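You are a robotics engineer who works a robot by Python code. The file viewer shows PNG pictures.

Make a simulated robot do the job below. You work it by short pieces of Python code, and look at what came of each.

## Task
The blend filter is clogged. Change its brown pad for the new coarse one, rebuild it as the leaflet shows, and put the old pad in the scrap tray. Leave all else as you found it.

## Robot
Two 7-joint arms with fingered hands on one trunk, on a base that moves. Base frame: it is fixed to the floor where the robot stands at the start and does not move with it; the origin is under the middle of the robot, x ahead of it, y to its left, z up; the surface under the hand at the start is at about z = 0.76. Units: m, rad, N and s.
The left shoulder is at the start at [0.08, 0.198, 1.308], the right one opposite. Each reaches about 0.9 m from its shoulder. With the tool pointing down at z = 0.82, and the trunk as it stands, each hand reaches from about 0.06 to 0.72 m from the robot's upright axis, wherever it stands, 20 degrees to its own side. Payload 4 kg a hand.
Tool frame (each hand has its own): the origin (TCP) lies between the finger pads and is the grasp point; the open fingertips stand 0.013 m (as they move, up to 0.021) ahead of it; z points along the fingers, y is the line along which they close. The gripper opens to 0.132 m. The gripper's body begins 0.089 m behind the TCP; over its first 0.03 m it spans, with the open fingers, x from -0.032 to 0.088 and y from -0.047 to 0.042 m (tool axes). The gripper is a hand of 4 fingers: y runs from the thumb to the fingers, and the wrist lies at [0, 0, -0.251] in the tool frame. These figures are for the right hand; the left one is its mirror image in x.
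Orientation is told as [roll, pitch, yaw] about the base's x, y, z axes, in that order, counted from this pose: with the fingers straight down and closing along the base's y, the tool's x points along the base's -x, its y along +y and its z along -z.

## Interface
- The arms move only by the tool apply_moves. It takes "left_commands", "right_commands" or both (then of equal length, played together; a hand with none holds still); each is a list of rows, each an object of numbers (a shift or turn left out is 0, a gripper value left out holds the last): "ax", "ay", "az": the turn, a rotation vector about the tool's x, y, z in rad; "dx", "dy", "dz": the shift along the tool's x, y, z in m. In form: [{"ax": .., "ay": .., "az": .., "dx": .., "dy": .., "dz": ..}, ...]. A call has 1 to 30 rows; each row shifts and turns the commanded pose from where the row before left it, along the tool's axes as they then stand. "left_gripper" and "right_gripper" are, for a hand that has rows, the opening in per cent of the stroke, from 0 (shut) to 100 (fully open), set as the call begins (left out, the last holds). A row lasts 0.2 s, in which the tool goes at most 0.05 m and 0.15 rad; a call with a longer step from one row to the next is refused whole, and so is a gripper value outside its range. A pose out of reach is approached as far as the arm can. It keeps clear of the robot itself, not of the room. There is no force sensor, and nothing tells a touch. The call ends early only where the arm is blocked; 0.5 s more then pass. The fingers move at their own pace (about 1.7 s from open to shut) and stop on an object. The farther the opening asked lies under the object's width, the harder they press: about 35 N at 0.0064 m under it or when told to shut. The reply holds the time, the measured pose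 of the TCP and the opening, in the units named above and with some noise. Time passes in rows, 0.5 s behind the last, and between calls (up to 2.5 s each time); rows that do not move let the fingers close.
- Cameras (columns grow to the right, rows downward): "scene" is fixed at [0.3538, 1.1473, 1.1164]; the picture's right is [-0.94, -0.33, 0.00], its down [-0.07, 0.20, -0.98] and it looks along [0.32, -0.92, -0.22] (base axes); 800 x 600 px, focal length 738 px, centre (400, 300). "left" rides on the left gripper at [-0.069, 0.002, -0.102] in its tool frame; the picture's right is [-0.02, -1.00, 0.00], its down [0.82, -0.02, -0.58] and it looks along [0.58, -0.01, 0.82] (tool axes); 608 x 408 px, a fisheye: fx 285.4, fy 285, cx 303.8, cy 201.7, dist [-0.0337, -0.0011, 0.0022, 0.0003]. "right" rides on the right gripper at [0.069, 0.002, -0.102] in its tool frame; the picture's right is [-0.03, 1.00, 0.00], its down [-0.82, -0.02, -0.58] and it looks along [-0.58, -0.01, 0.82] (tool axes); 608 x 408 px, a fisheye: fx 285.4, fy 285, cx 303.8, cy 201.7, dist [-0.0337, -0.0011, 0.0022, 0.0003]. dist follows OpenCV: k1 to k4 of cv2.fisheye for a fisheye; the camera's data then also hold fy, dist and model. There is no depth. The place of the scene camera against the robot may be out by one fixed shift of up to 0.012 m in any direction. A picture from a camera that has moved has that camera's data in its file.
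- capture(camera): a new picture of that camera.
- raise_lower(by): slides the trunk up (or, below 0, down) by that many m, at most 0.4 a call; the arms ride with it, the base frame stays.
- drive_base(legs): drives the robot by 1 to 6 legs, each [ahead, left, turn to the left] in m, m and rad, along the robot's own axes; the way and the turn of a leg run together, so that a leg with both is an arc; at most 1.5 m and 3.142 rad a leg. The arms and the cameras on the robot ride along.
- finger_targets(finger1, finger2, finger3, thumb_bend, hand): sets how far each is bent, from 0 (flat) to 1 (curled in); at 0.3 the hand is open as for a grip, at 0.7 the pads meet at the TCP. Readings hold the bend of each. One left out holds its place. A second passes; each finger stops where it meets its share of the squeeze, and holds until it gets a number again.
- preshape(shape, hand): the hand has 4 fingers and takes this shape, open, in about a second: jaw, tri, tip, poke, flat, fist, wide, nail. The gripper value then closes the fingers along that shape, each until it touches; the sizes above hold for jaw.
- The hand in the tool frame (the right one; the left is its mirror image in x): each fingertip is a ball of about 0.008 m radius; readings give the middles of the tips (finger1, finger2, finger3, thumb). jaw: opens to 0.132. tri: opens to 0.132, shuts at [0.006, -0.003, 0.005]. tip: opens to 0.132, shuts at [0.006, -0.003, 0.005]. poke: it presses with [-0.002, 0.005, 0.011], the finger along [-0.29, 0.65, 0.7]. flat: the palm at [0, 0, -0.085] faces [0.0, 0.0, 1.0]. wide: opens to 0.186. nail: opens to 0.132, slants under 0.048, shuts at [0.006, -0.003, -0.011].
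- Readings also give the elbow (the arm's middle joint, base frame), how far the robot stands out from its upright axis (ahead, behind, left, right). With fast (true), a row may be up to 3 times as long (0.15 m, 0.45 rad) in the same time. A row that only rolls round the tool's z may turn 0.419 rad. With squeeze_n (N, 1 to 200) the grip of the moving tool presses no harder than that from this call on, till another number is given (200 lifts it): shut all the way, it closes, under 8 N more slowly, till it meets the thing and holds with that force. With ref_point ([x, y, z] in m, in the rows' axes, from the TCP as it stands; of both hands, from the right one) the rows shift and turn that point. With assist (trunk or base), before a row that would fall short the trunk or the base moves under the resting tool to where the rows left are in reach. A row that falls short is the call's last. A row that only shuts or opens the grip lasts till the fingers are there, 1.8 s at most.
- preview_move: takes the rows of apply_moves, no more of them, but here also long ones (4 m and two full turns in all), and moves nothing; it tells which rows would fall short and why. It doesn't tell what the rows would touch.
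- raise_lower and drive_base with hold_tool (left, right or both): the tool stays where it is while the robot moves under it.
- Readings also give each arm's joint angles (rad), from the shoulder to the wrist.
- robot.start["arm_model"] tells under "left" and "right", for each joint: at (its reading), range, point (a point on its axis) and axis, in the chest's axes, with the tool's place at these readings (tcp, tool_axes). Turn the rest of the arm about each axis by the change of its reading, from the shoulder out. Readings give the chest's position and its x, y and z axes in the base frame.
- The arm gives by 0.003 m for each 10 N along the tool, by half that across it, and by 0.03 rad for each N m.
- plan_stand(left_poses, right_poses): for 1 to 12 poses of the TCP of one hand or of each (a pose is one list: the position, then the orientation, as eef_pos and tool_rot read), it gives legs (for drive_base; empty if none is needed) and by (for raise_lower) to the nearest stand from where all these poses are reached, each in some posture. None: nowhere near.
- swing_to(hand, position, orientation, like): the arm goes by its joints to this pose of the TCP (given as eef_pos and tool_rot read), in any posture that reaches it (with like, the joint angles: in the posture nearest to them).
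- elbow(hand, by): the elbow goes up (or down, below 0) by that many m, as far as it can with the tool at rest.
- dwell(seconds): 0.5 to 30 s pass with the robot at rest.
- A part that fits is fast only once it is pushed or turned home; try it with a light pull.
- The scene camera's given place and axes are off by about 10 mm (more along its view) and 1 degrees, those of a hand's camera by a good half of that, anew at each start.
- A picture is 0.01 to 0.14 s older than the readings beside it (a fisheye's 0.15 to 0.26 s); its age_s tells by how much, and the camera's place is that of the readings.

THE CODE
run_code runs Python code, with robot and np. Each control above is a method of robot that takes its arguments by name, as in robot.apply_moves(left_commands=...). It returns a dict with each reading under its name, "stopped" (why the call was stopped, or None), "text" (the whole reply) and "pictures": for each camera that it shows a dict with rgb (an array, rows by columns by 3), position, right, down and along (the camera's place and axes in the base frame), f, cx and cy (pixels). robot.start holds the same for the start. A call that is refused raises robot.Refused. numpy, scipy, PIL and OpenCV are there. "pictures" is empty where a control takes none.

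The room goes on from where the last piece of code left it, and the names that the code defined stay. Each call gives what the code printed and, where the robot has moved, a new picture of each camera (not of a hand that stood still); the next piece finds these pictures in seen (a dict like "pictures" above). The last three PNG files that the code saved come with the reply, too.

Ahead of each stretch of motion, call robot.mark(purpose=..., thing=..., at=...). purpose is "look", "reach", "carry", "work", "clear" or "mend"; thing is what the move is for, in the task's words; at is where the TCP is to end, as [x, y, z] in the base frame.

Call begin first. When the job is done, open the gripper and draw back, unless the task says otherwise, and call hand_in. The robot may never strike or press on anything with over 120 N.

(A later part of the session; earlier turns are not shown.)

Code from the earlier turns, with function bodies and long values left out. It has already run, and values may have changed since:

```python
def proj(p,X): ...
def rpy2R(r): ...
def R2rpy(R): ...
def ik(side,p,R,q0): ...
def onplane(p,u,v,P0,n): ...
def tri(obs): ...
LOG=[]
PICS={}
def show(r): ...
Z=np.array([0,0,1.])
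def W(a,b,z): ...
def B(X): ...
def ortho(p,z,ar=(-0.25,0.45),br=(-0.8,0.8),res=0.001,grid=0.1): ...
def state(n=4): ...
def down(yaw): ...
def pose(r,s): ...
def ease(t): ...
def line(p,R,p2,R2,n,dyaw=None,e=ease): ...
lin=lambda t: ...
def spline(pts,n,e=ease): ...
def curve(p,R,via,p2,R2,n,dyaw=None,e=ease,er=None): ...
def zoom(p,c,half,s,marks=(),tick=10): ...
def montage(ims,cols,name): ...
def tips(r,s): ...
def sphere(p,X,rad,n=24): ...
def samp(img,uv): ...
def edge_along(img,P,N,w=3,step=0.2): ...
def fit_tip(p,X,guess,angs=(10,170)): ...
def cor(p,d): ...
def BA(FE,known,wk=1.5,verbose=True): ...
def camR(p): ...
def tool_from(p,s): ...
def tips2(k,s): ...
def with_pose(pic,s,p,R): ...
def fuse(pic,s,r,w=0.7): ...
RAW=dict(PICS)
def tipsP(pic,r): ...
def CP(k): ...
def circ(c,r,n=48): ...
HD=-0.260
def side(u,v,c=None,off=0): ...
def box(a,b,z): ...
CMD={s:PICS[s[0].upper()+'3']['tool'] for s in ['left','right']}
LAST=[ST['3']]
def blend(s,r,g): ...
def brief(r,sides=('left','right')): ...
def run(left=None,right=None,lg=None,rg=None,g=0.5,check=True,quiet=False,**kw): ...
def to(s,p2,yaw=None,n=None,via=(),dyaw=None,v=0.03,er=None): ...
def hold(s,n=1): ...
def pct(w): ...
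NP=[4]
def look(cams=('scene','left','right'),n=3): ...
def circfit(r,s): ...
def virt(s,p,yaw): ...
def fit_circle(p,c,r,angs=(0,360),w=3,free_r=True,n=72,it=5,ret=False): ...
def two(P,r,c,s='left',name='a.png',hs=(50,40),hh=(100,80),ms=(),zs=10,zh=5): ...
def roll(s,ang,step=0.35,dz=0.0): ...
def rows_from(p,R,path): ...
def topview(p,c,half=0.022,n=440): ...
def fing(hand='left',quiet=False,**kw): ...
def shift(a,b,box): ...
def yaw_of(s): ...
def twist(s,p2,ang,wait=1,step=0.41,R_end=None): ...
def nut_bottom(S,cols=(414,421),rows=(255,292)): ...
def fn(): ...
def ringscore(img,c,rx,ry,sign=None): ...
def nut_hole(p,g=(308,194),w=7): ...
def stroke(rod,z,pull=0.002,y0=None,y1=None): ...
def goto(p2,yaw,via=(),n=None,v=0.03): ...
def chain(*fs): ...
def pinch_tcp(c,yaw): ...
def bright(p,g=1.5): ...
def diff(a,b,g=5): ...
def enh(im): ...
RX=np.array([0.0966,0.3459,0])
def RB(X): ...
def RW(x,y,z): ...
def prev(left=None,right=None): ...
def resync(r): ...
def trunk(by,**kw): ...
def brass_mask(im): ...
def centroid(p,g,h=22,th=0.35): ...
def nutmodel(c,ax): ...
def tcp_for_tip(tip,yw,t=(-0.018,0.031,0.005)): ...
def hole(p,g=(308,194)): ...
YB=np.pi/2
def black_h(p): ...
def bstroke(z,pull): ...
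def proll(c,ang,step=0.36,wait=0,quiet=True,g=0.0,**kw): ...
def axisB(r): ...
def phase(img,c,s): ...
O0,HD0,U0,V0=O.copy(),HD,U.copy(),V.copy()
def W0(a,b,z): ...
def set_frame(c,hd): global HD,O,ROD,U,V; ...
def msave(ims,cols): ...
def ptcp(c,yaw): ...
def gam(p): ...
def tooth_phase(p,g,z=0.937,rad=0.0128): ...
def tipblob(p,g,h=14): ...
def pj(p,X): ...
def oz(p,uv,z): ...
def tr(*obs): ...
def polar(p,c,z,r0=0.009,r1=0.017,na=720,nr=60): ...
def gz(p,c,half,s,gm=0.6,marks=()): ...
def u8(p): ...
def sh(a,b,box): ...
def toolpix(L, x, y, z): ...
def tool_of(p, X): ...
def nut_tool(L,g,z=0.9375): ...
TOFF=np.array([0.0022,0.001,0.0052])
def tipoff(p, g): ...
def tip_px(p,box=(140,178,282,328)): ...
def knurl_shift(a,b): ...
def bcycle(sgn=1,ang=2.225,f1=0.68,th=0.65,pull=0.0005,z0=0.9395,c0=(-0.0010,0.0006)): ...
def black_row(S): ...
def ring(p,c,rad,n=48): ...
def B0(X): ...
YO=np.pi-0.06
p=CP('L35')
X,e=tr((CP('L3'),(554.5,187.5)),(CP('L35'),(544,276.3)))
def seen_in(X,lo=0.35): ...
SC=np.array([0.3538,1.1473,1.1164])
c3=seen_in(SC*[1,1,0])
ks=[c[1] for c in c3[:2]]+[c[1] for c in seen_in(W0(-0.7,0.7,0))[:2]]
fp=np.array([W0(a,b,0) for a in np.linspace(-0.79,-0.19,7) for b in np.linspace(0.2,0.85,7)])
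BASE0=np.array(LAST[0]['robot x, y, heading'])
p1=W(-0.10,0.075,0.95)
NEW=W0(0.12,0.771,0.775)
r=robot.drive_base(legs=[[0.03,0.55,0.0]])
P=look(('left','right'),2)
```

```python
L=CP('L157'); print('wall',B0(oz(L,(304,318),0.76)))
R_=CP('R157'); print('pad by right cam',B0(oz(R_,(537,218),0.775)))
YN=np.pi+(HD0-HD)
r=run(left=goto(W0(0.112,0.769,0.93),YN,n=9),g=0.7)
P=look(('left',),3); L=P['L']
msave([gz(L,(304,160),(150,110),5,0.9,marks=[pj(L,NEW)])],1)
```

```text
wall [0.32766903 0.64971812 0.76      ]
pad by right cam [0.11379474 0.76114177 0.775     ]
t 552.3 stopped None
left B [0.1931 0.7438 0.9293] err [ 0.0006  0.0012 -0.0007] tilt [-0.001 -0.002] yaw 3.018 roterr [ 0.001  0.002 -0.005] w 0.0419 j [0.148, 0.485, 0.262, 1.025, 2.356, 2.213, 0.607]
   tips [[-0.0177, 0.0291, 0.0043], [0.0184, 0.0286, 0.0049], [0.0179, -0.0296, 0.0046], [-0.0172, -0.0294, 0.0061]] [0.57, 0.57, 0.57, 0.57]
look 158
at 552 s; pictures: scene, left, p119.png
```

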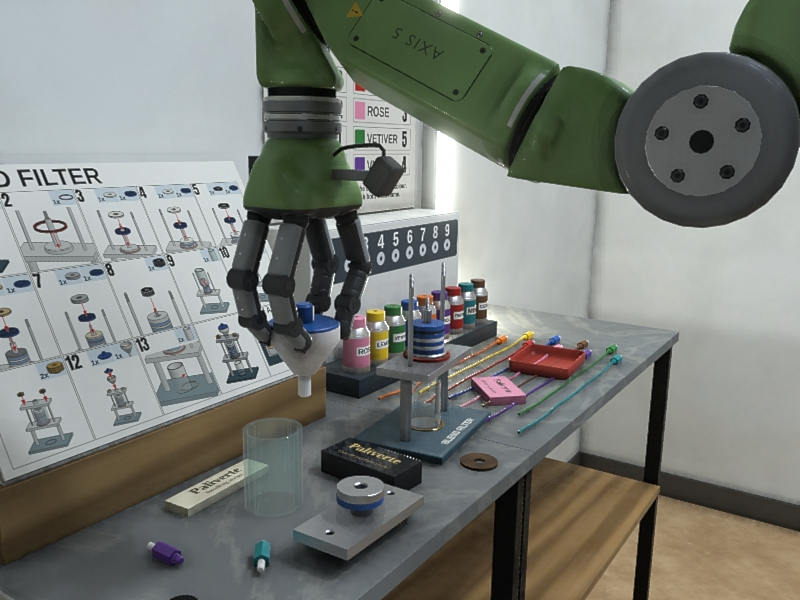

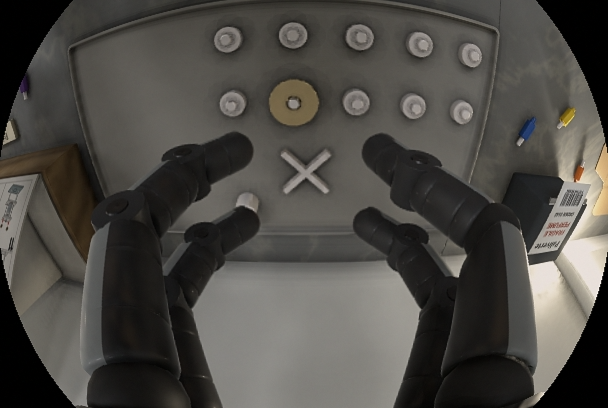

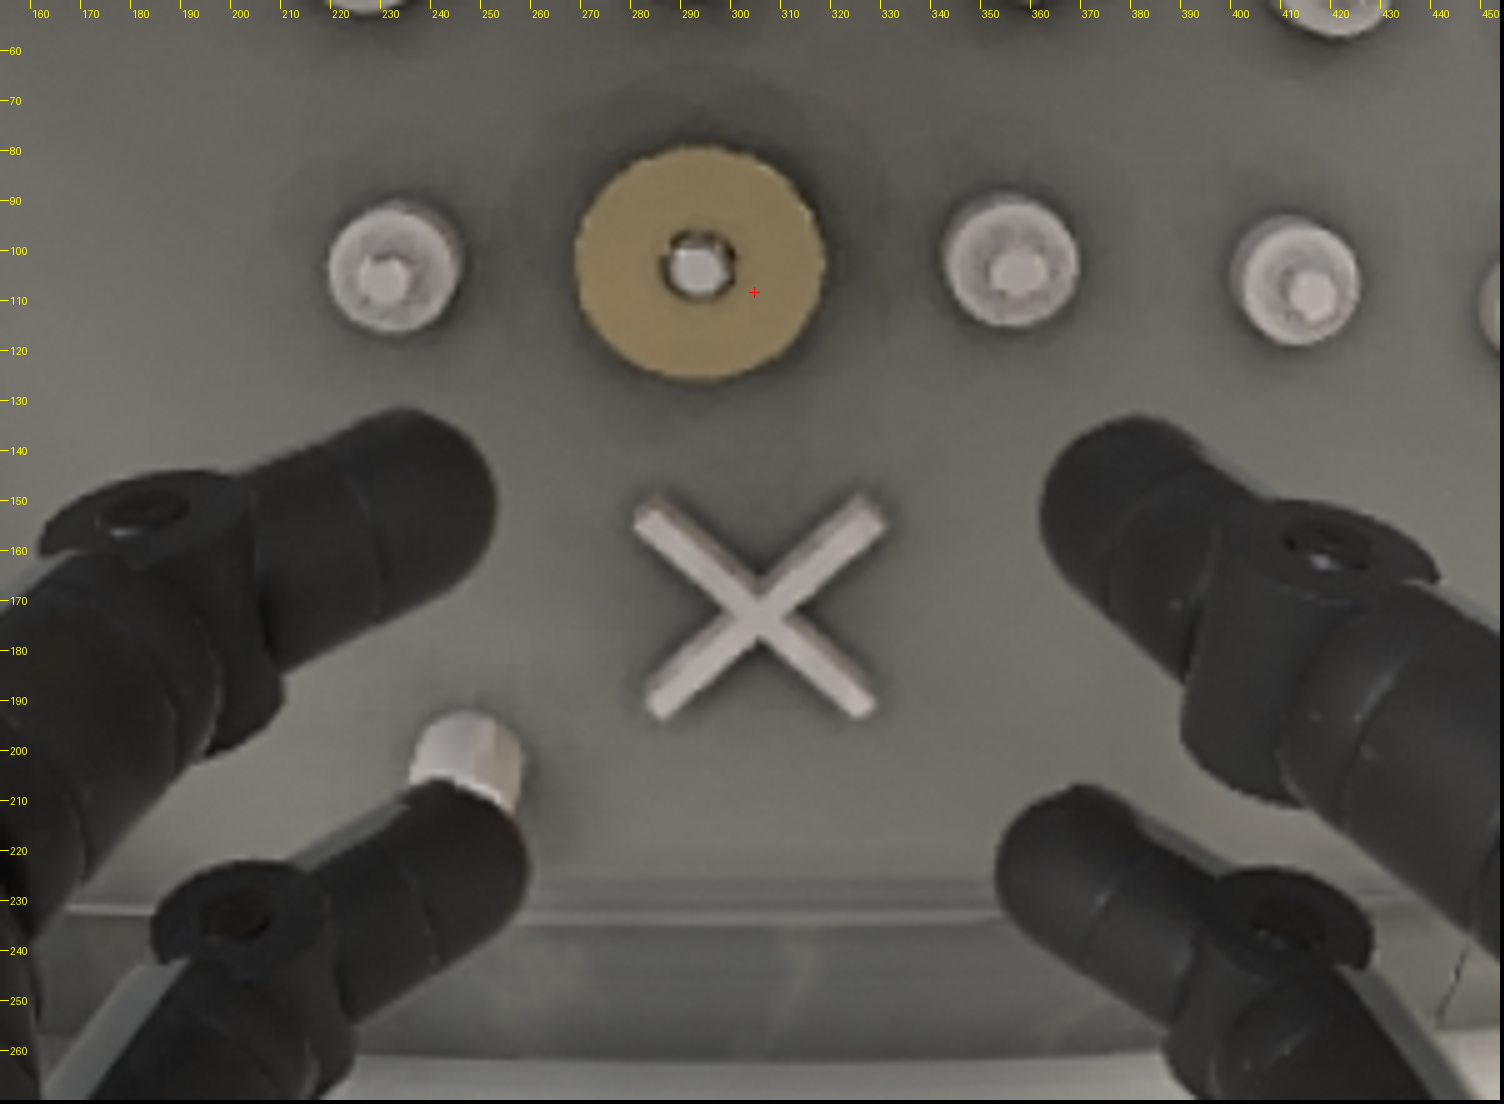

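```python
PF=look(('scene','right'),4); KF=NP[0]-1; RF=pose(LAST[0],'right')
L=CP('L158')
for z in [0.775,0.78,0.785]:
    res=fit_circle(L,oz(L,(293.5,102.5),z),0.022,w=2); print(z,B0(res[0]).round(4),res[1:])
r=trunk(-0.10)
P=look(('left',),3); L=P['L']
print(B0(pose(r,'left')[0]),B0(pose(r,'right')[0]))
msave([gz(L,(304,160),(120,90),6,0.9)],1)
```

```text
look 159
0.775 [0.1149 0.761  0.775 ] (np.float64(0.022214560437342247), 0.17185348409619217)
0.78 [0.1135 0.7611 0.78  ] (np.float64(0.02177178883861883), 0.1718535363345013)
0.785 [0.1122 0.7613 0.785 ] (np.float64(0.021329017190570013), 0.17185372408374008)
t 554.3 stopped None
left B [0.194  0.7427 0.8294] err [0. 0. 0.] tilt [-0.003 -0.002] yaw 3.02 roterr [0. 0. 0.] w 0.0419 j [0.147, 0.485, 0.262, 1.026, 2.354, 2.217, 0.607]
   tips [[-0.0177, 0.0291, 0.0043], [0.0184, 0.0286, 0.0049], [0.0179, -0.0296, 0.0046], [-0.0172, -0.0294, 0.0061]] [0.57, 0.57, 0.57, 0.57]
right B [-0.041   0.3253  0.8767] err [0. 0. 0.] tilt [0.001 0.001] yaw -0.113 roterr [0. 0. 0.] w 0.0324 j [-0.105, -0.475, 0.981, 1.527, 1.943, 2.758, 0.497]
   tips [[0.0186, 0.0248, 0.0048], [-0.0173, 0.0249, 0.0051], [-0.0179, -0.0241, 0.0051], [0.019, -0.0232, 0.005]] [0.6, 0.6, 0.61, 0.61]
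look 160
[0.11345516 0.76923455 0.8294    ] [-0.0705312   0.32697074  0.8767    ]
at 554 s; pictures: scene, right, left, p120.png
```

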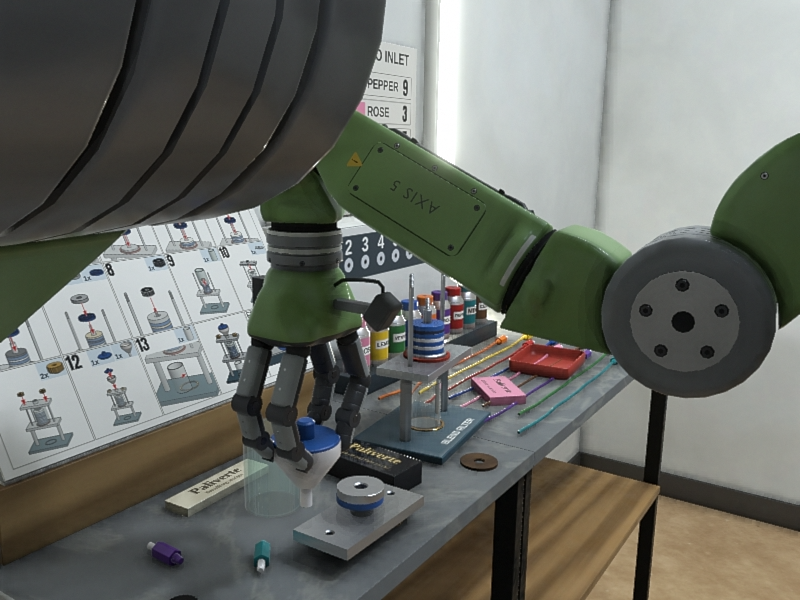

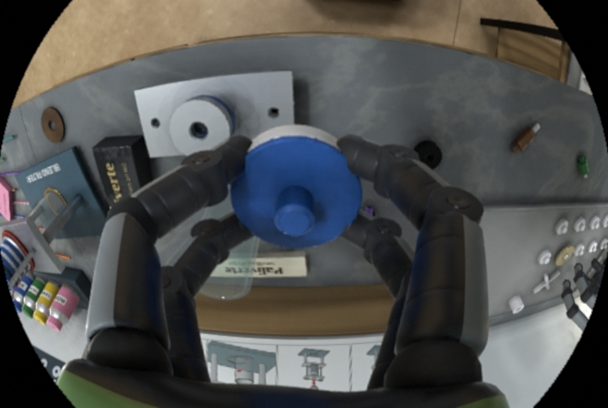

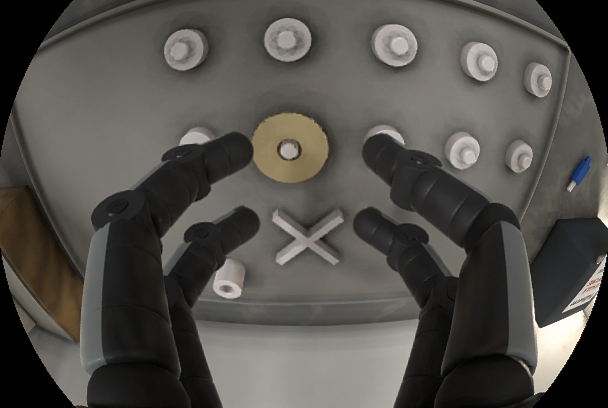

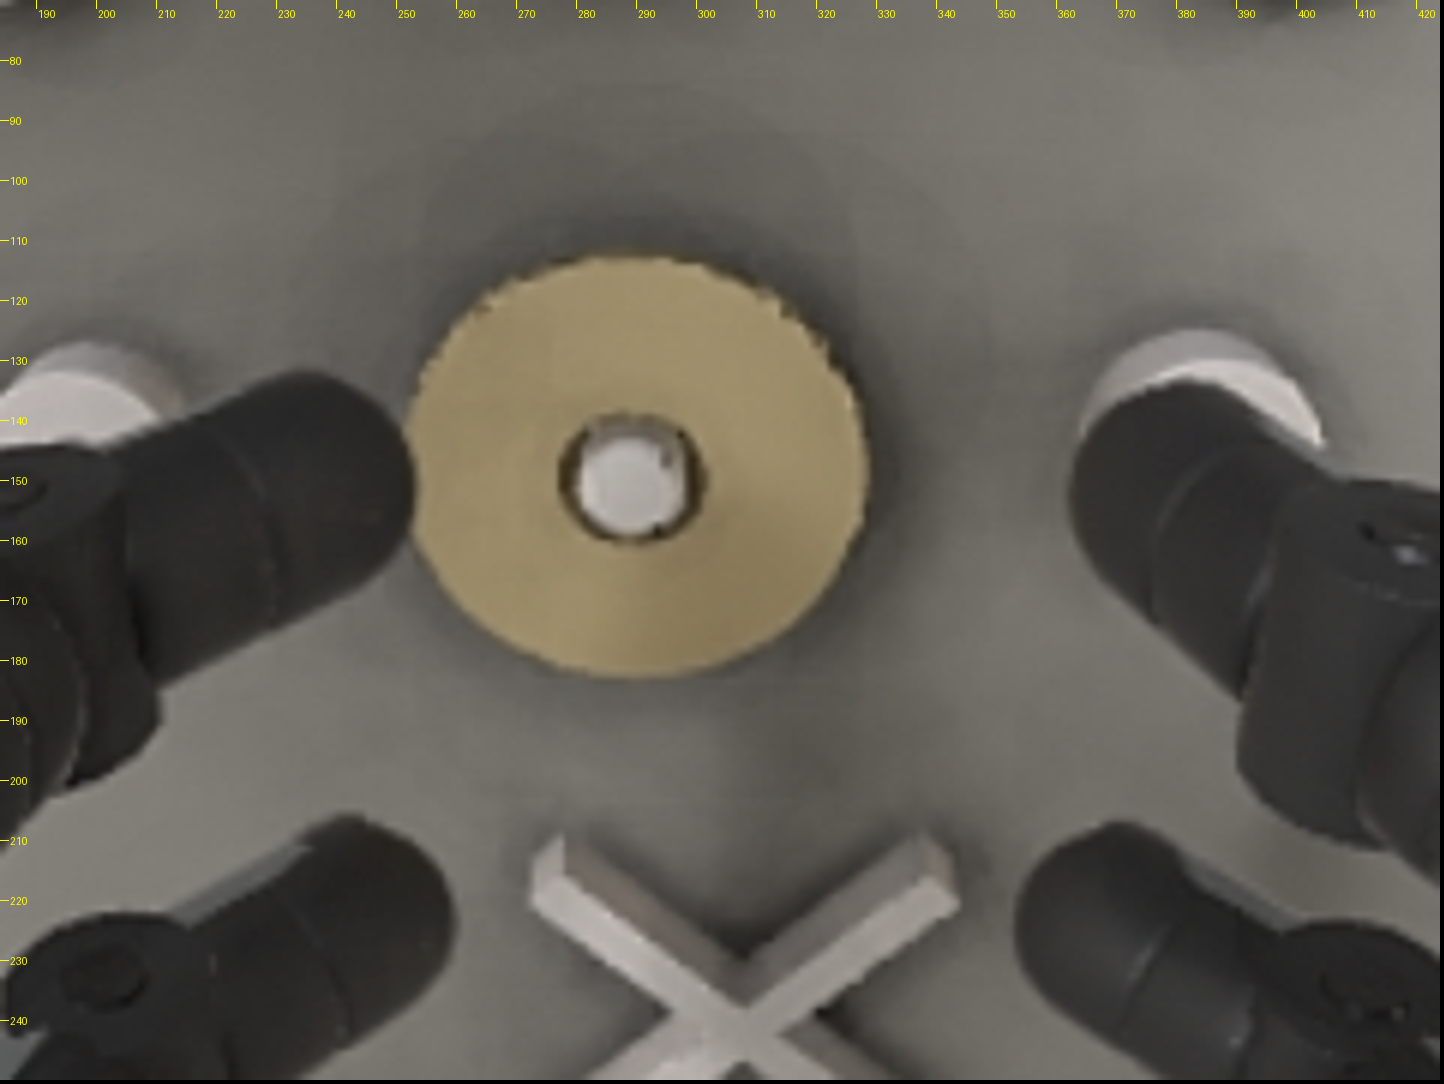

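```python
for k,uv in [('L158',(293.5,102.5)),('L160',(289.5,149))]:
    L=CP(k)
    for z in [0.775,0.778,0.781]:
        res=fit_circle(L,oz(L,uv,z),0.022,angs=(-75,105),w=2); res2=fit_circle(L,oz(L,uv,z),0.022,angs=(0,360),w=2)
        print(k,z,B0(res[0]).round(4),np.round(res[1:],4),B0(res2[0]).round(4),np.round(res2[1:],4))
X,e=tr((CP('L158'),(293.7,103.3)),(CP('L160'),(289.2,151.3))); print('peg top',B0(X).round(4),e)
# other features for the floor of the tray
for nm,u1,u2 in [('X centre',(305.5,173.3),(307.5,242)),('peg top far',(292.5,35),(287,38))]:
    X,e=tr((CP('L158'),u1),(CP('L160'),u2)); print(nm,B0(X).round(4),e)
# same fit on the old pad on the stack for reference
L=CP('L153'); res=fit_circle(L,oz(L,(307,191),0.9091),0.022,angs=(180,360),w=2); print('old',B(res[0]).round(4),res[1:],tool_of(L,res[0])+TOFF)
```

```text
L158 0.775 [0.1146 0.7609 0.775 ] [0.0224 0.1491] [0.1149 0.761  0.775 ] [0.0222 0.1719]
L158 0.778 [0.1138 0.761  0.778 ] [0.0222 0.1491] [0.1141 0.7611 0.778 ] [0.0219 0.1719]
L158 0.781 [0.1129 0.7611 0.781 ] [0.0219 0.1491] [0.1133 0.7611 0.781 ] [0.0217 0.1719]
L160 0.775 [0.117  0.7604 0.775 ] [0.0226 0.1329] [0.1169 0.7604 0.775 ] [0.0226 0.1823]
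L160 0.778 [0.1156 0.7605 0.778 ] [0.0222 0.1329] [0.1156 0.7605 0.778 ] [0.0221 0.1823]
L160 0.781 [0.1142 0.7607 0.781 ] [0.0217 0.1329] [0.1142 0.7607 0.781 ] [0.0217 0.1823]
peg top [0.1109 0.7611 0.7901] [array([-0.3, -0. ]), array([0.4, 0. ])]
X centre [0.1856 0.7718 0.7793] [array([-0.1,  0. ]), array([ 0.2, -0. ])]
peg top far [0.0514 0.761  0.7992] [array([0. , 0.1]), array([-0.1, -0.1])]
old [-0.0014  0.0019  0.9091] (np.float64(0.021969543769464146), 0.12985935684956046) [-0.00043636  0.00051064  0.00344471]
at 554 s; pictures: none, as the robot has not moved
```

```python
c=W0(0.1150,0.7606,0.797)
robot.mark(purpose="reach", thing="new coarse pad", at=[float(v) for v in W0(0.115,0.7606,0.783)])
r=run(left=goto(c,YN,n=4),g=0.5)
P=look(('left',),3); L=P['L']
for z in [0.777,0.779,0.781]:
    uv=pj(L,W0(0.115,0.7606,z))
    res=fit_circle(L,oz(L,uv,z),0.022,angs=(-60,90),w=3); res2=fit_circle(L,res[0],0.022,angs=(0,360),w=2)
    print(z,B0(res[0]).round(4),np.round(res[1:],4),B0(res2[0]).round(4),np.round(res2[1:],4),(tool_of(L,res2[0])+TOFF).round(4))
msave([gz(L,(304,180),(120,90),6,0.9,marks=[np.array(ring(L,res2[0],res2[1]))])],1)
```

```text
t 555.3 stopped None
left B [0.195  0.7341 0.7964] err [ 0.0005  0.0002 -0.0006] tilt [ 0.007 -0.002] yaw 3.026 roterr [-0.006  0.004  0.002] w 0.0419 j [0.133, 0.517, 0.182, 0.981, 2.447, 2.072, 0.716]
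   tips [[-0.0177, 0.0291, 0.0043], [0.0184, 0.0286, 0.0049], [0.0179, -0.0296, 0.0046], [-0.0172, -0.0294, 0.0061]] [0.57, 0.57, 0.57, 0.57]
look 161
0.777 [0.114  0.7602 0.777 ] [0.0214 0.1446] [0.1139 0.7602 0.777 ] [0.0215 0.2351] [-0.0019  0.0012  0.0191]
0.779 [0.1128 0.7602 0.779 ] [0.021  0.1384] [0.1128 0.7602 0.779 ] [0.0211 0.2353] [-0.0031  0.0012  0.0171]
0.781 [0.1178 0.7602 0.781 ] [0.0212 0.3595] [0.1168 0.7602 0.781 ] [0.0219 0.6038] [0.001  0.0012 0.0151]
at 555 s; pictures: scene, left, p121.png
```

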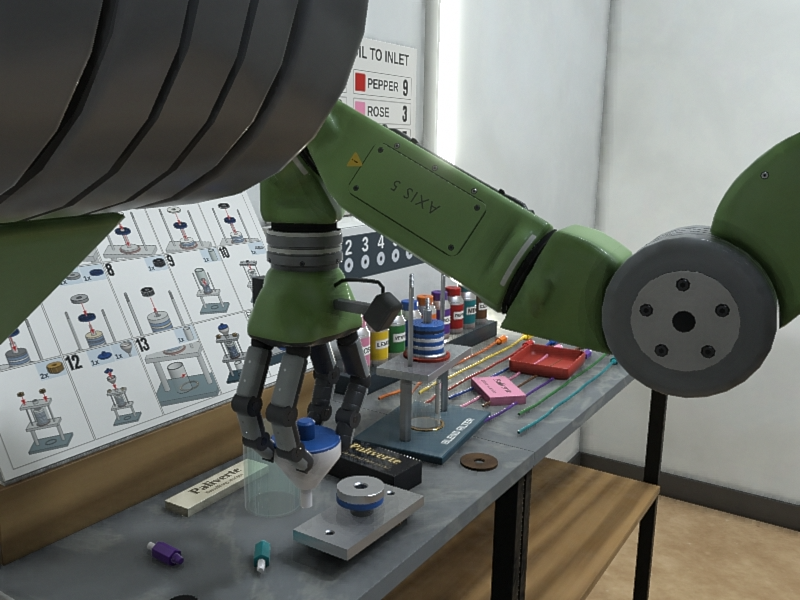

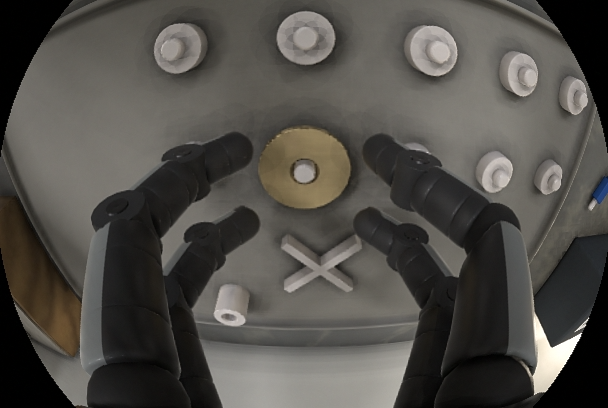

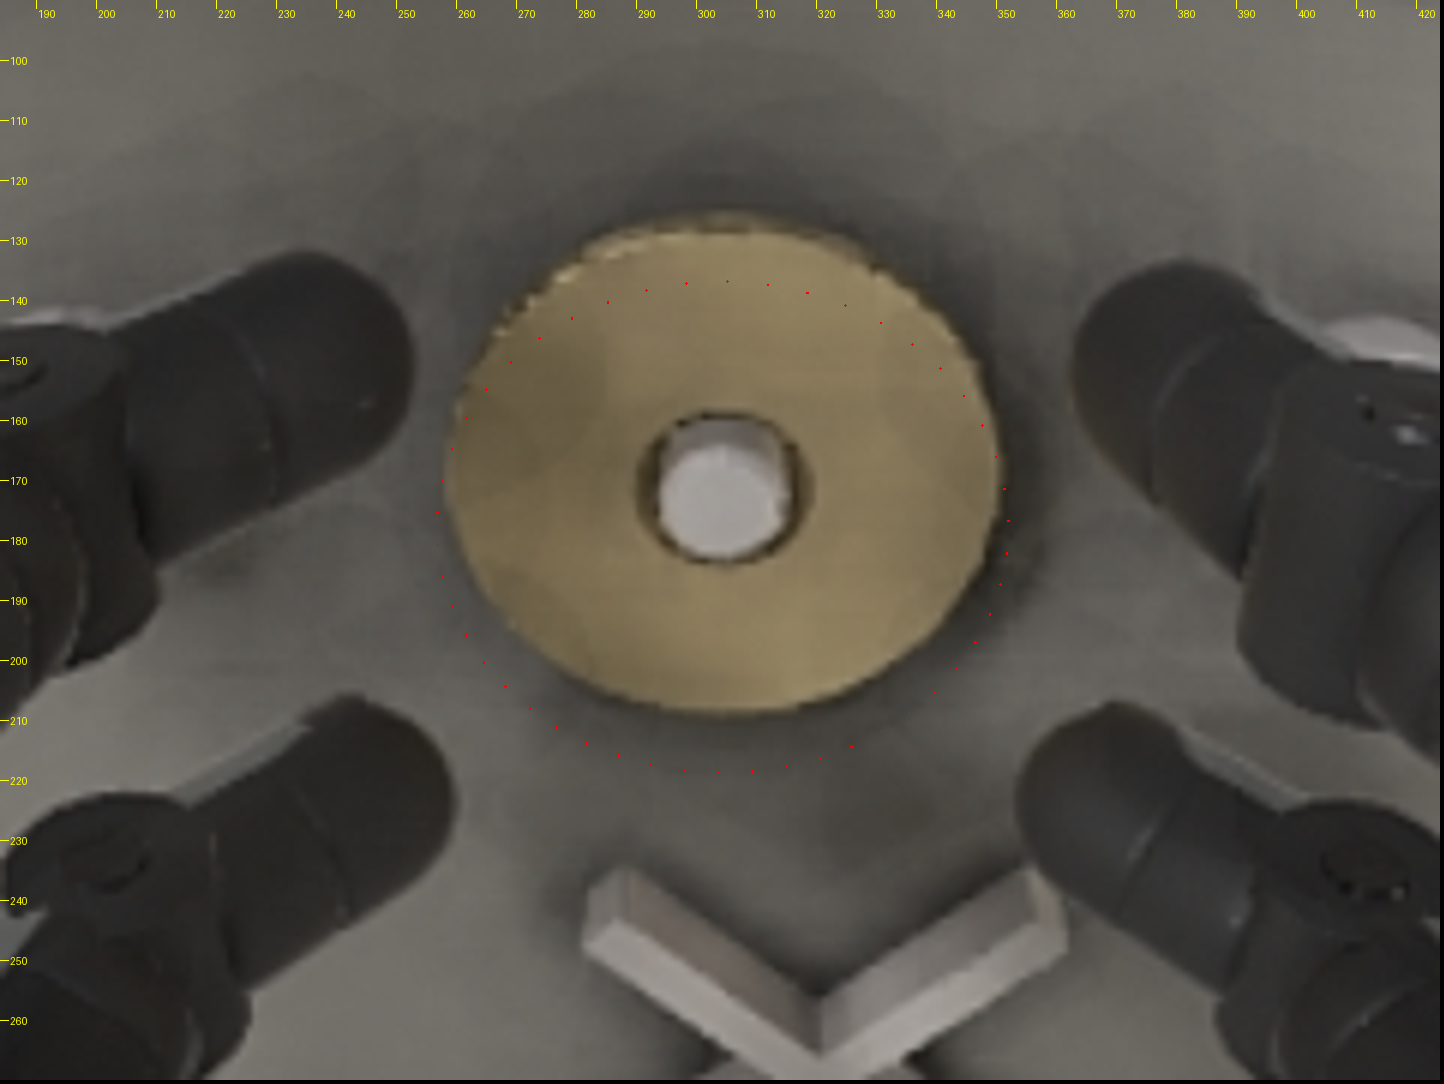

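```python
for k in ['L158','L160','L161']:
    p=CP(k); q=RAW[k]; print(k,B0(p['position']).round(4),B0(q['position']).round(4),q.get('age_s'),np.round(p['along'],4),np.round(q['along'],4))
P=look(('left',),4); L=P['L']; print(B0(L['position']).round(4))
ims=[]
for k,cs in [('L158',[(305,173),(292,36),(359,37)]),('L160',[(307,240),(287,40),(395,45)]),('L162',[(321,264),(305,38),(432,50)])]:
    for c in cs: ims.append(gz(CP(k),c,(45,35),6,0.9))
msave(ims,3)
```

```text
L158 [0.0465 0.7686 1.0259] [0.0427 0.7695 1.033 ] 0.173 [ 0.5578 -0.1425 -0.8177] [ 0.5596 -0.1355 -0.8176]
L160 [0.0474 0.7676 0.9263] [0.0433 0.7688 0.9342] 0.168 [ 0.5581 -0.1411 -0.8177] [ 0.5594 -0.1361 -0.8176]
L161 [0.0495 0.7596 0.8929] [0.0455 0.7603 0.8998] 0.16 [ 0.5571 -0.1446 -0.8178] [ 0.5587 -0.137  -0.818 ]
look 162
[0.0495 0.7596 0.8929]
at 555 s; pictures: p122.png
```

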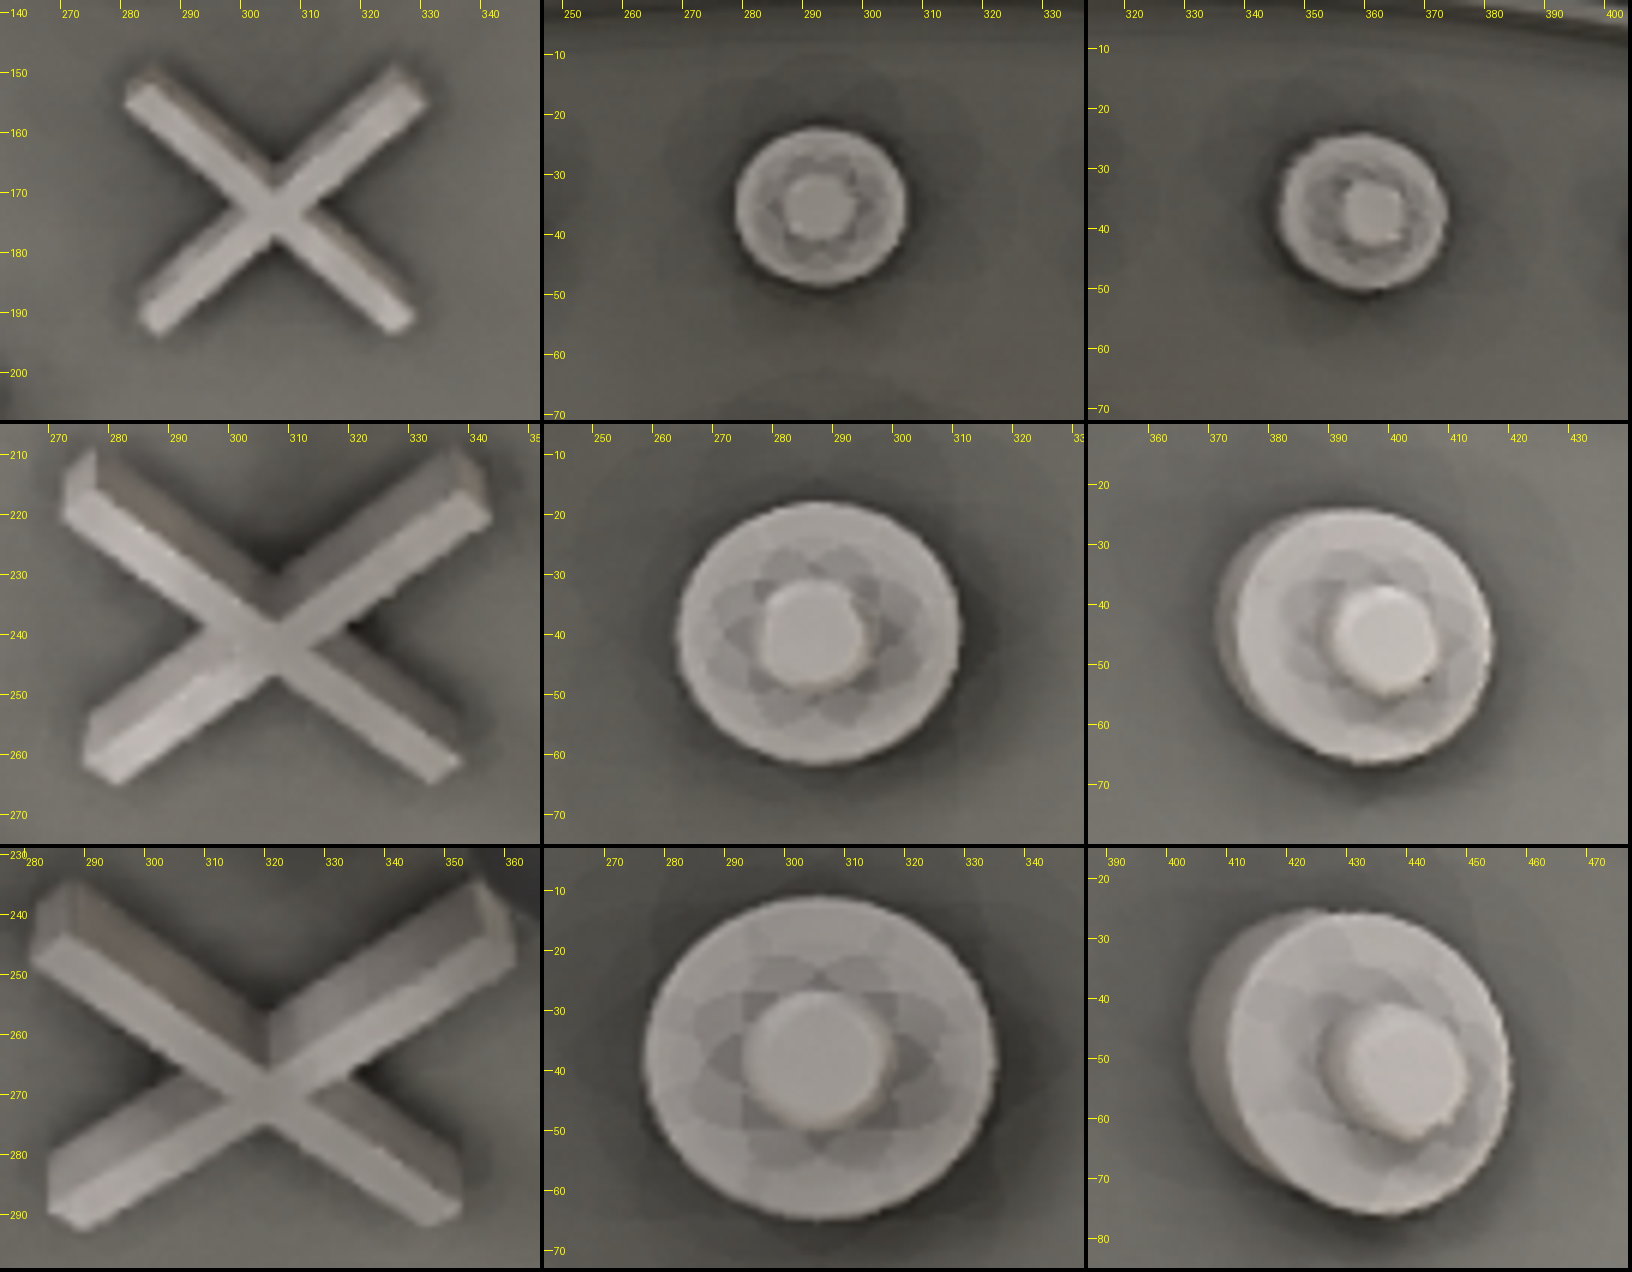

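```python
c=CMD['left'][0]+W0(0.0003,-0.0010,-0.0160)-W0(0,0,0)
r=run(left=goto(c,YN,n=3)+[(c,down(HD+YN))],g=0.0)
P=look(('left',),3); L=P['L']
def pad_tool(L,uv=(307,189),r0=0.022,zt=None):
    zt=pose(LAST[0],'left')[0][2] if zt is None else zt
    z=zt-0.005
    for i in range(4):
        res=fit_circle(L,oz(L,uv,z),r0,angs=(0,360),w=4 if i==0 else 2); uv=pj(L,res[0])
        h=L['position'][2]-z; z=L['position'][2]-h*r0/res[1]
    return res,(tool_of(L,res[0])+TOFF).round(4)
res,tl=pad_tool(L,(306,186)); print(B0(res[0]).round(4),res[1:],tl)
print('old pad ref',pad_tool(CP('L153'),(307,191),zt=0.913))
msave([gz(L,(304,180),(120,90),6,0.9,marks=[np.array(ring(L,res[0],res[1]))])],1)
```

```text
t 556.4 stopped None
left B [0.1931 0.7327 0.7831] err [-0.0018 -0.0003  0.0024] tilt [-0.005  0.   ] yaw 3.028 roterr [ 0.005 -0.001  0.005] w 0.0419 j [0.127, 0.525, 0.148, 0.962, 2.475, 2.002, 0.761]
   tips [[-0.0177, 0.0291, 0.0043], [0.0184, 0.0286, 0.0049], [0.0179, -0.0296, 0.0046], [-0.0172, -0.0294, 0.0061]] [0.57, 0.57, 0.57, 0.57]
look 163
[0.1115 0.7586 0.7802] (np.float64(0.022173344374637017), 0.6979225388753608) [-0.0029  0.0016  0.0023]
old pad ref ((array([0.60987477, 0.28861733, 0.90936738]), np.float64(0.021999999999364927), 0.20733169774110471), array([-0.0008,  0.0005,  0.0032]))
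at 556 s; pictures: scene, left, p123.png
```

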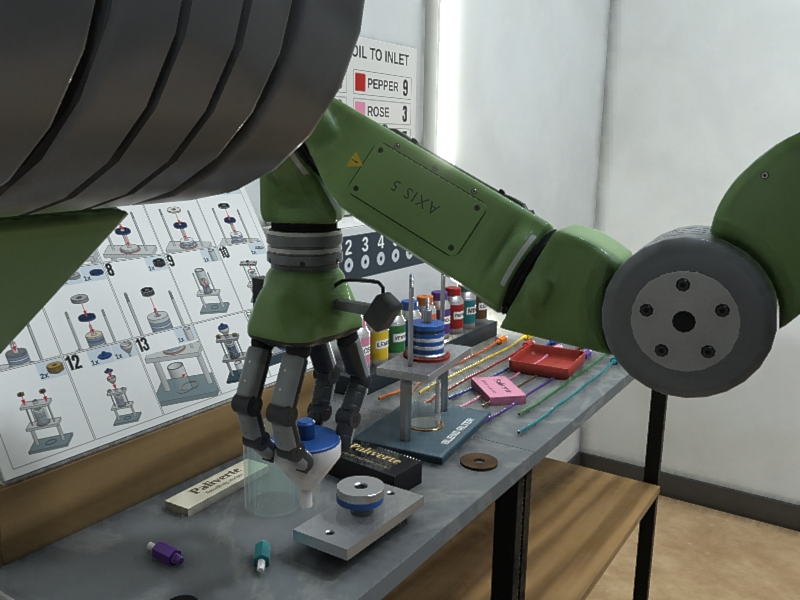

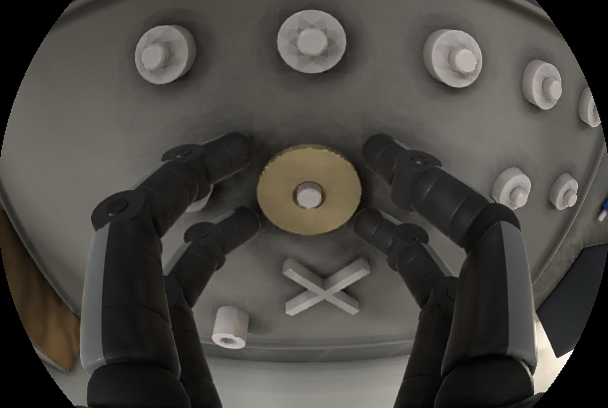

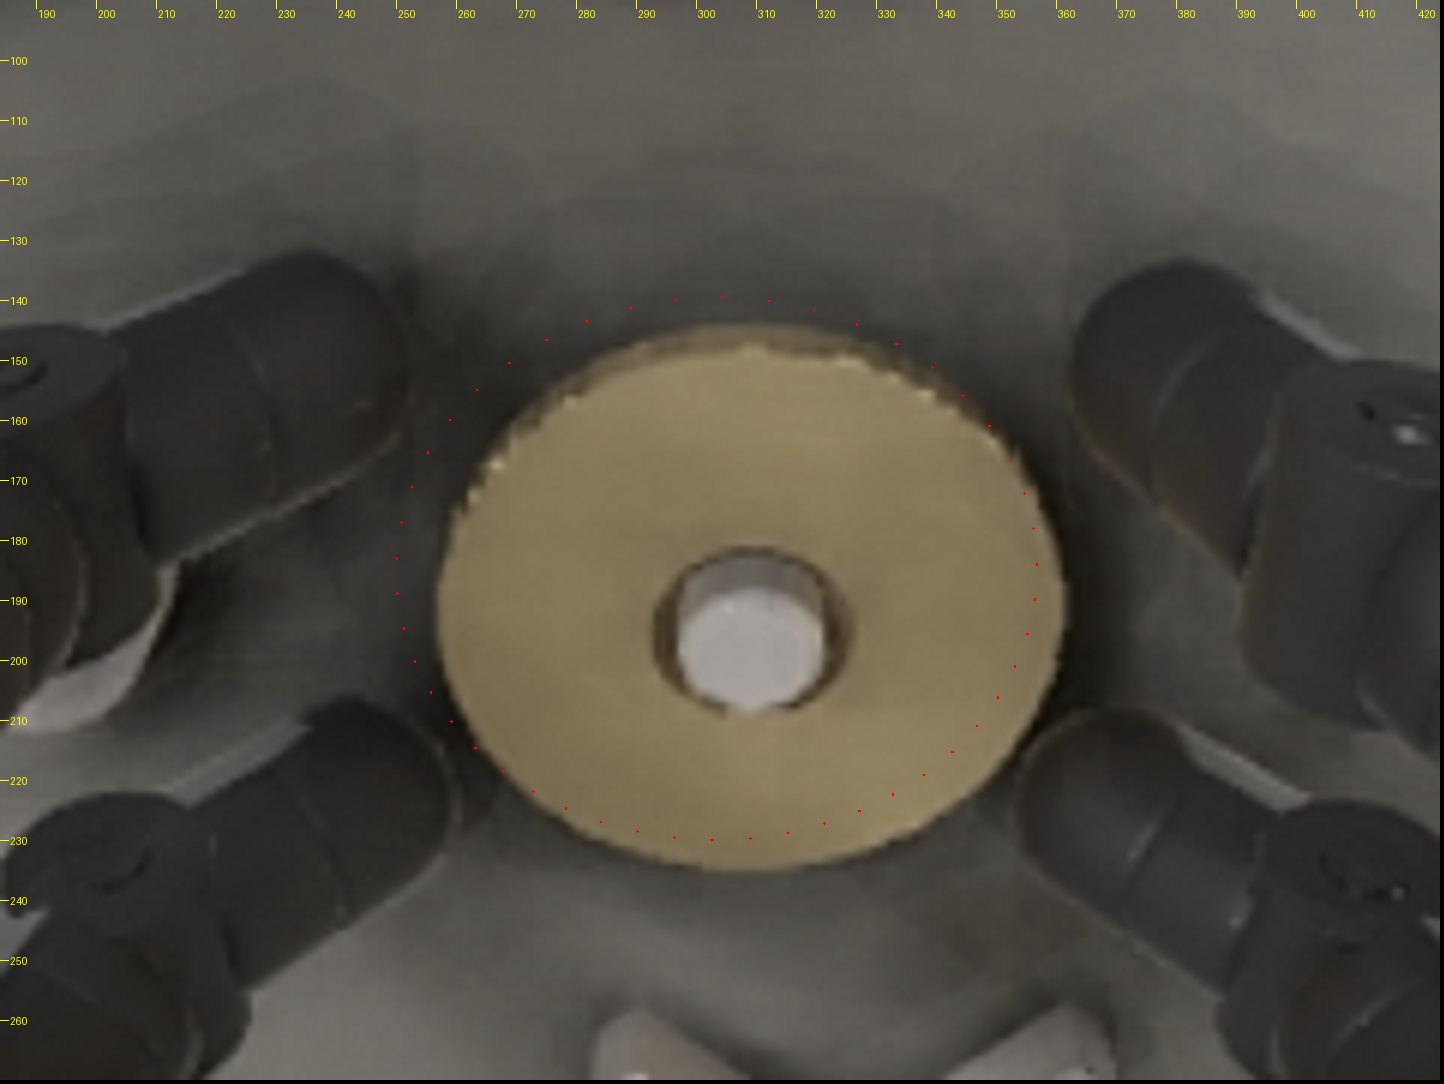

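```python
P=look(('left',),3); L=P['L']
res,tl=pad_tool(L,(309,193.5),zt=0.787); print(B0(res[0]).round(4),res[1:],tl)
for z in [0.779,0.780,0.781,0.782]:
    rs=fit_circle(L,oz(L,(309,193.5),z),0.022,angs=(-70,100),w=2); print(z,B0(rs[0]).round(4),np.round(rs[1:],4),(tool_of(L,rs[0])+TOFF).round(4))
msave([gz(L,(304,180),(120,90),5,0.9,marks=[np.array(ring(L,res[0],res[1]))]),gz(CP('L155'),(304,180),(120,90),5,0.6)],2)
```

```text
look 164
[0.1148 0.7611 0.7801] (np.float64(0.02200000000006647), 0.20423284014327658) [ 0.0004 -0.0009  0.0025]
0.779 [0.1155 0.7612 0.779 ] [0.0222 0.1347] [ 0.0011 -0.0009  0.0036]
0.78 [0.1149 0.7611 0.78  ] [0.022  0.1347] [ 0.0005 -0.0009  0.0026]
0.781 [0.1142 0.7611 0.781 ] [0.0218 0.1347] [-0.0002 -0.0009  0.0016]
0.782 [0.1135 0.761  0.782 ] [0.0216 0.1347] [-0.0009 -0.0008  0.0005]
at 556 s; pictures: none, as the robot has not moved
```

```python
r=run(left=hold('left',1),lg=0,squeeze_n=10,g=0.0)
robot.mark(purpose="carry", thing="new coarse pad", at=[float(v) for v in W(-0.001,0.0015,0.914)])
c=CMD['left'][0]+Z*0.034
r=run(left=goto(c,YN,n=5)+[(c,down(HD+YN))],g=0.0)
P=look(('left',),3); L=P['L']
res,tl=pad_tool(L,(308,192.5),zt=pose(r,'left')[0][2]+0.002); print(B0(res[0]).round(4),res[1:],tl)
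msave([gz(L,(304,180),(120,90),5,0.9,marks=[np.array(ring(L,res[0],res[1]))])],1)
```

```text
t 557.5 stopped None
left B [0.1931 0.7329 0.7831] err [-0.0019 -0.0002  0.0024] tilt [-0.005  0.   ] yaw 3.027 roterr [ 0.005 -0.001  0.003] w 0.023 j [0.127, 0.525, 0.148, 0.962, 2.475, 2.002, 0.759]
   tips [[-0.0183, 0.0184, 0.0055], [0.0182, 0.0222, 0.0044], [0.0183, -0.0191, 0.0042], [-0.0188, -0.0191, 0.0054]] [0.64, 0.61, 0.63, 0.64]
t 558.8 stopped None
left B [0.193  0.7343 0.8162] err [-0.002   0.0012  0.0015] tilt [-0.005  0.002] yaw 3.028 roterr [ 0.004 -0.003  0.005] w 0.0228 j [0.127, 0.492, 0.23, 1.016, 2.389, 2.152, 0.674]
   tips [[-0.0185, 0.0176, 0.0042], [0.0187, 0.0209, 0.004], [0.0183, -0.0178, 0.0038], [-0.0196, -0.0182, 0.0051]] [0.65, 0.62, 0.65, 0.64]
look 165
[0.1153 0.7608 0.8124] (np.float64(0.02200000000204359), 0.4791014136839547) [0.0011 0.0008 0.0034]
at 559 s; pictures: scene, left, p125.png
```

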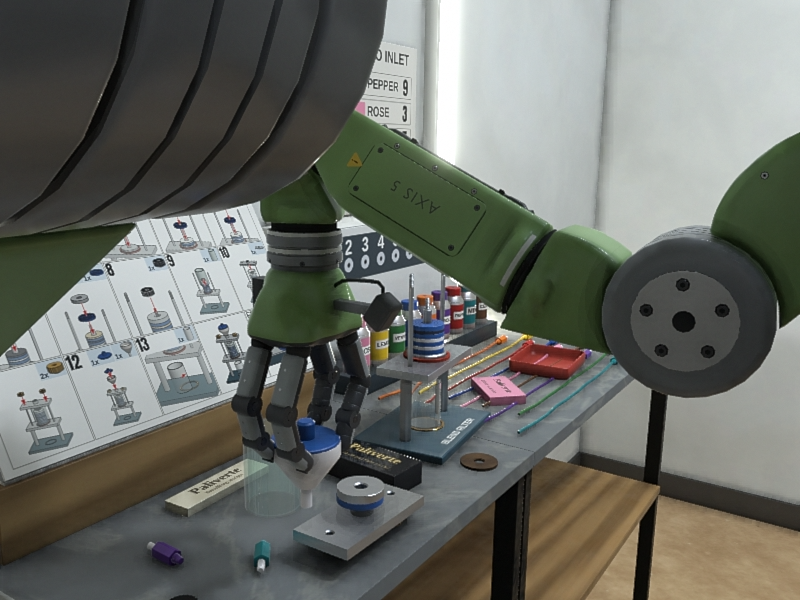

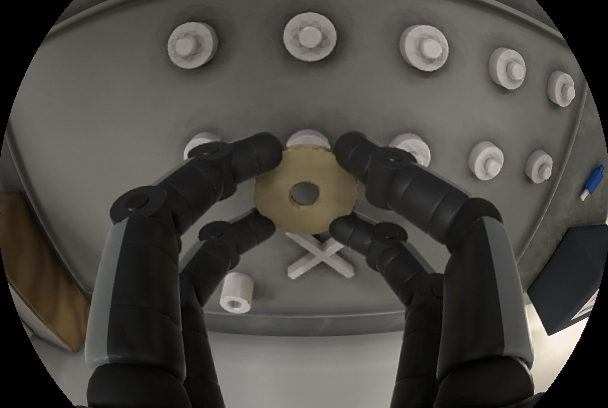

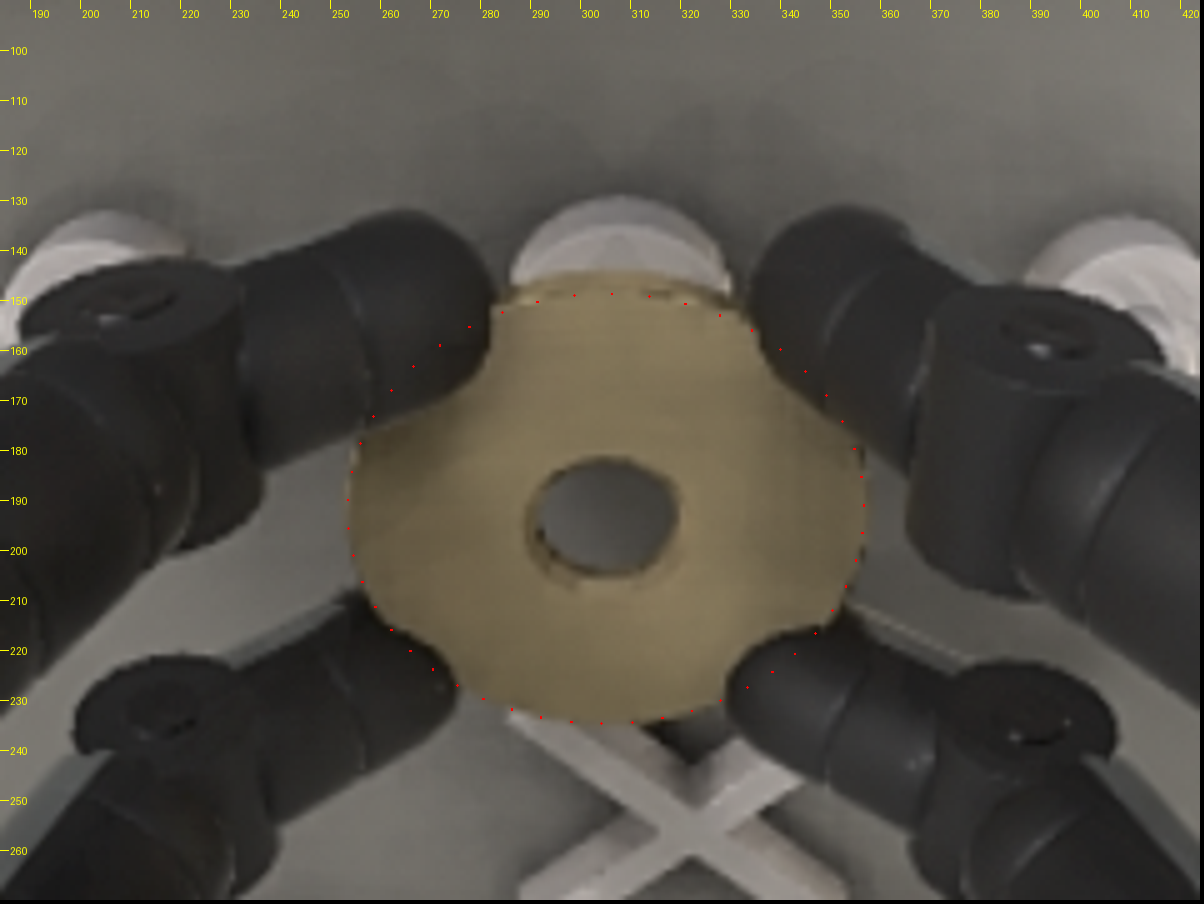

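```python
r=trunk(0.10)
r=run(left=goto(W0(-0.075,0.585,0.99),YB,via=[W0(0.03,0.69,0.965)],n=13),g=0.5)
cur=np.array(LAST[0]['robot x, y, heading']); d=BASE0[:2]-cur[:2]; h=cur[2]
leg=[float(d[0]*np.cos(h)+d[1]*np.sin(h)),float(-d[0]*np.sin(h)+d[1]*np.cos(h)),0.0]; print(leg)
r=robot.drive_base(legs=[leg]); LOG.append(r); LAST[0]=r; resync(r); brief(r); print(r['robot x, y, heading'])
RX=np.array(list(r['robot x, y, heading'][:2])+[0.]); RH=r['robot x, y, heading'][2]
P=look(('scene','left'),2); S=P['S']; L=P['L']
print(sh(CP('S82'),S,(375,345,470,385)))
msave([gz(L,(304,180),(150,120),4,0.8,marks=[pj(L,W(-0.001,0.0015,0.9366))])],1)
```

```text
t 560.5 stopped None
left B [0.194  0.7332 0.9165] err [0. 0. 0.] tilt [-0.005  0.   ] yaw 3.028 roterr [0. 0. 0.] w 0.0228 j [0.127, 0.473, 0.286, 0.977, 2.389, 2.152, 0.674]
   tips [[-0.0185, 0.0176, 0.0042], [0.0187, 0.0209, 0.004], [0.0183, -0.0178, 0.0038], [-0.0196, -0.0182, 0.0051]] [0.65, 0.62, 0.65, 0.64]
right B [-0.0407  0.3257  0.9766] err [0. 0. 0.] tilt [0.001 0.001] yaw -0.113 roterr [0. 0. 0.] w 0.0324 j [-0.105, -0.485, 1.009, 1.51, 1.948, 2.752, 0.501]
   tips [[0.0186, 0.0248, 0.0048], [-0.0173, 0.0249, 0.0051], [-0.0179, -0.0241, 0.0051], [0.019, -0.0232, 0.005]] [0.6, 0.6, 0.61, 0.61]
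t 563.8 stopped None
left B [-0.0166  0.5832  0.9908] err [-0.0017  0.0012  0.0008] tilt [-0.001  0.004] yaw 1.563 roterr [-0.004 -0.    -0.007] w 0.022 j [-0.298, -0.51, 1.168, 1.347, 2.025, 2.665, -0.733]
   tips [[-0.0178, 0.0168, 0.0045], [0.0187, 0.0209, 0.004], [0.0184, -0.0176, 0.0043], [-0.0192, -0.0174, 0.0051]] [0.65, 0.62, 0.65, 0.64]
[-0.03823057716196876, -0.5438872612682363, 0.0]
t 567.8 stopped None
left B [-0.1047  0.0515  0.9904] err [0. 0. 0.] tilt [-0.001  0.004] yaw 1.566 roterr [0. 0. 0.] w 0.0221 j [-0.298, -0.511, 1.166, 1.351, 2.026, 2.663, -0.73]
   tips [[-0.0176, 0.0173, 0.0044], [0.0187, 0.0209, 0.004], [0.0184, -0.0176, 0.0043], [-0.0192, -0.0174, 0.0051]] [0.64, 0.62, 0.65, 0.64]
right B [-0.1305 -0.2058  0.9774] err [0. 0. 0.] tilt [0.001 0.001] yaw -0.113 roterr [0. 0. 0.] w 0.0324 j [-0.105, -0.461, 0.96, 1.536, 1.939, 2.763, 0.492]
   tips [[0.0186, 0.0248, 0.0048], [-0.0173, 0.0249, 0.0051], [-0.0179, -0.0241, 0.0051], [0.019, -0.0232, 0.005]] [0.6, 0.6, 0.61, 0.61]
[0.0985, 0.3538, -0.231]
look 166
[0.02 0.11]
at 568 s; pictures: scene, right, left, p126.png
```

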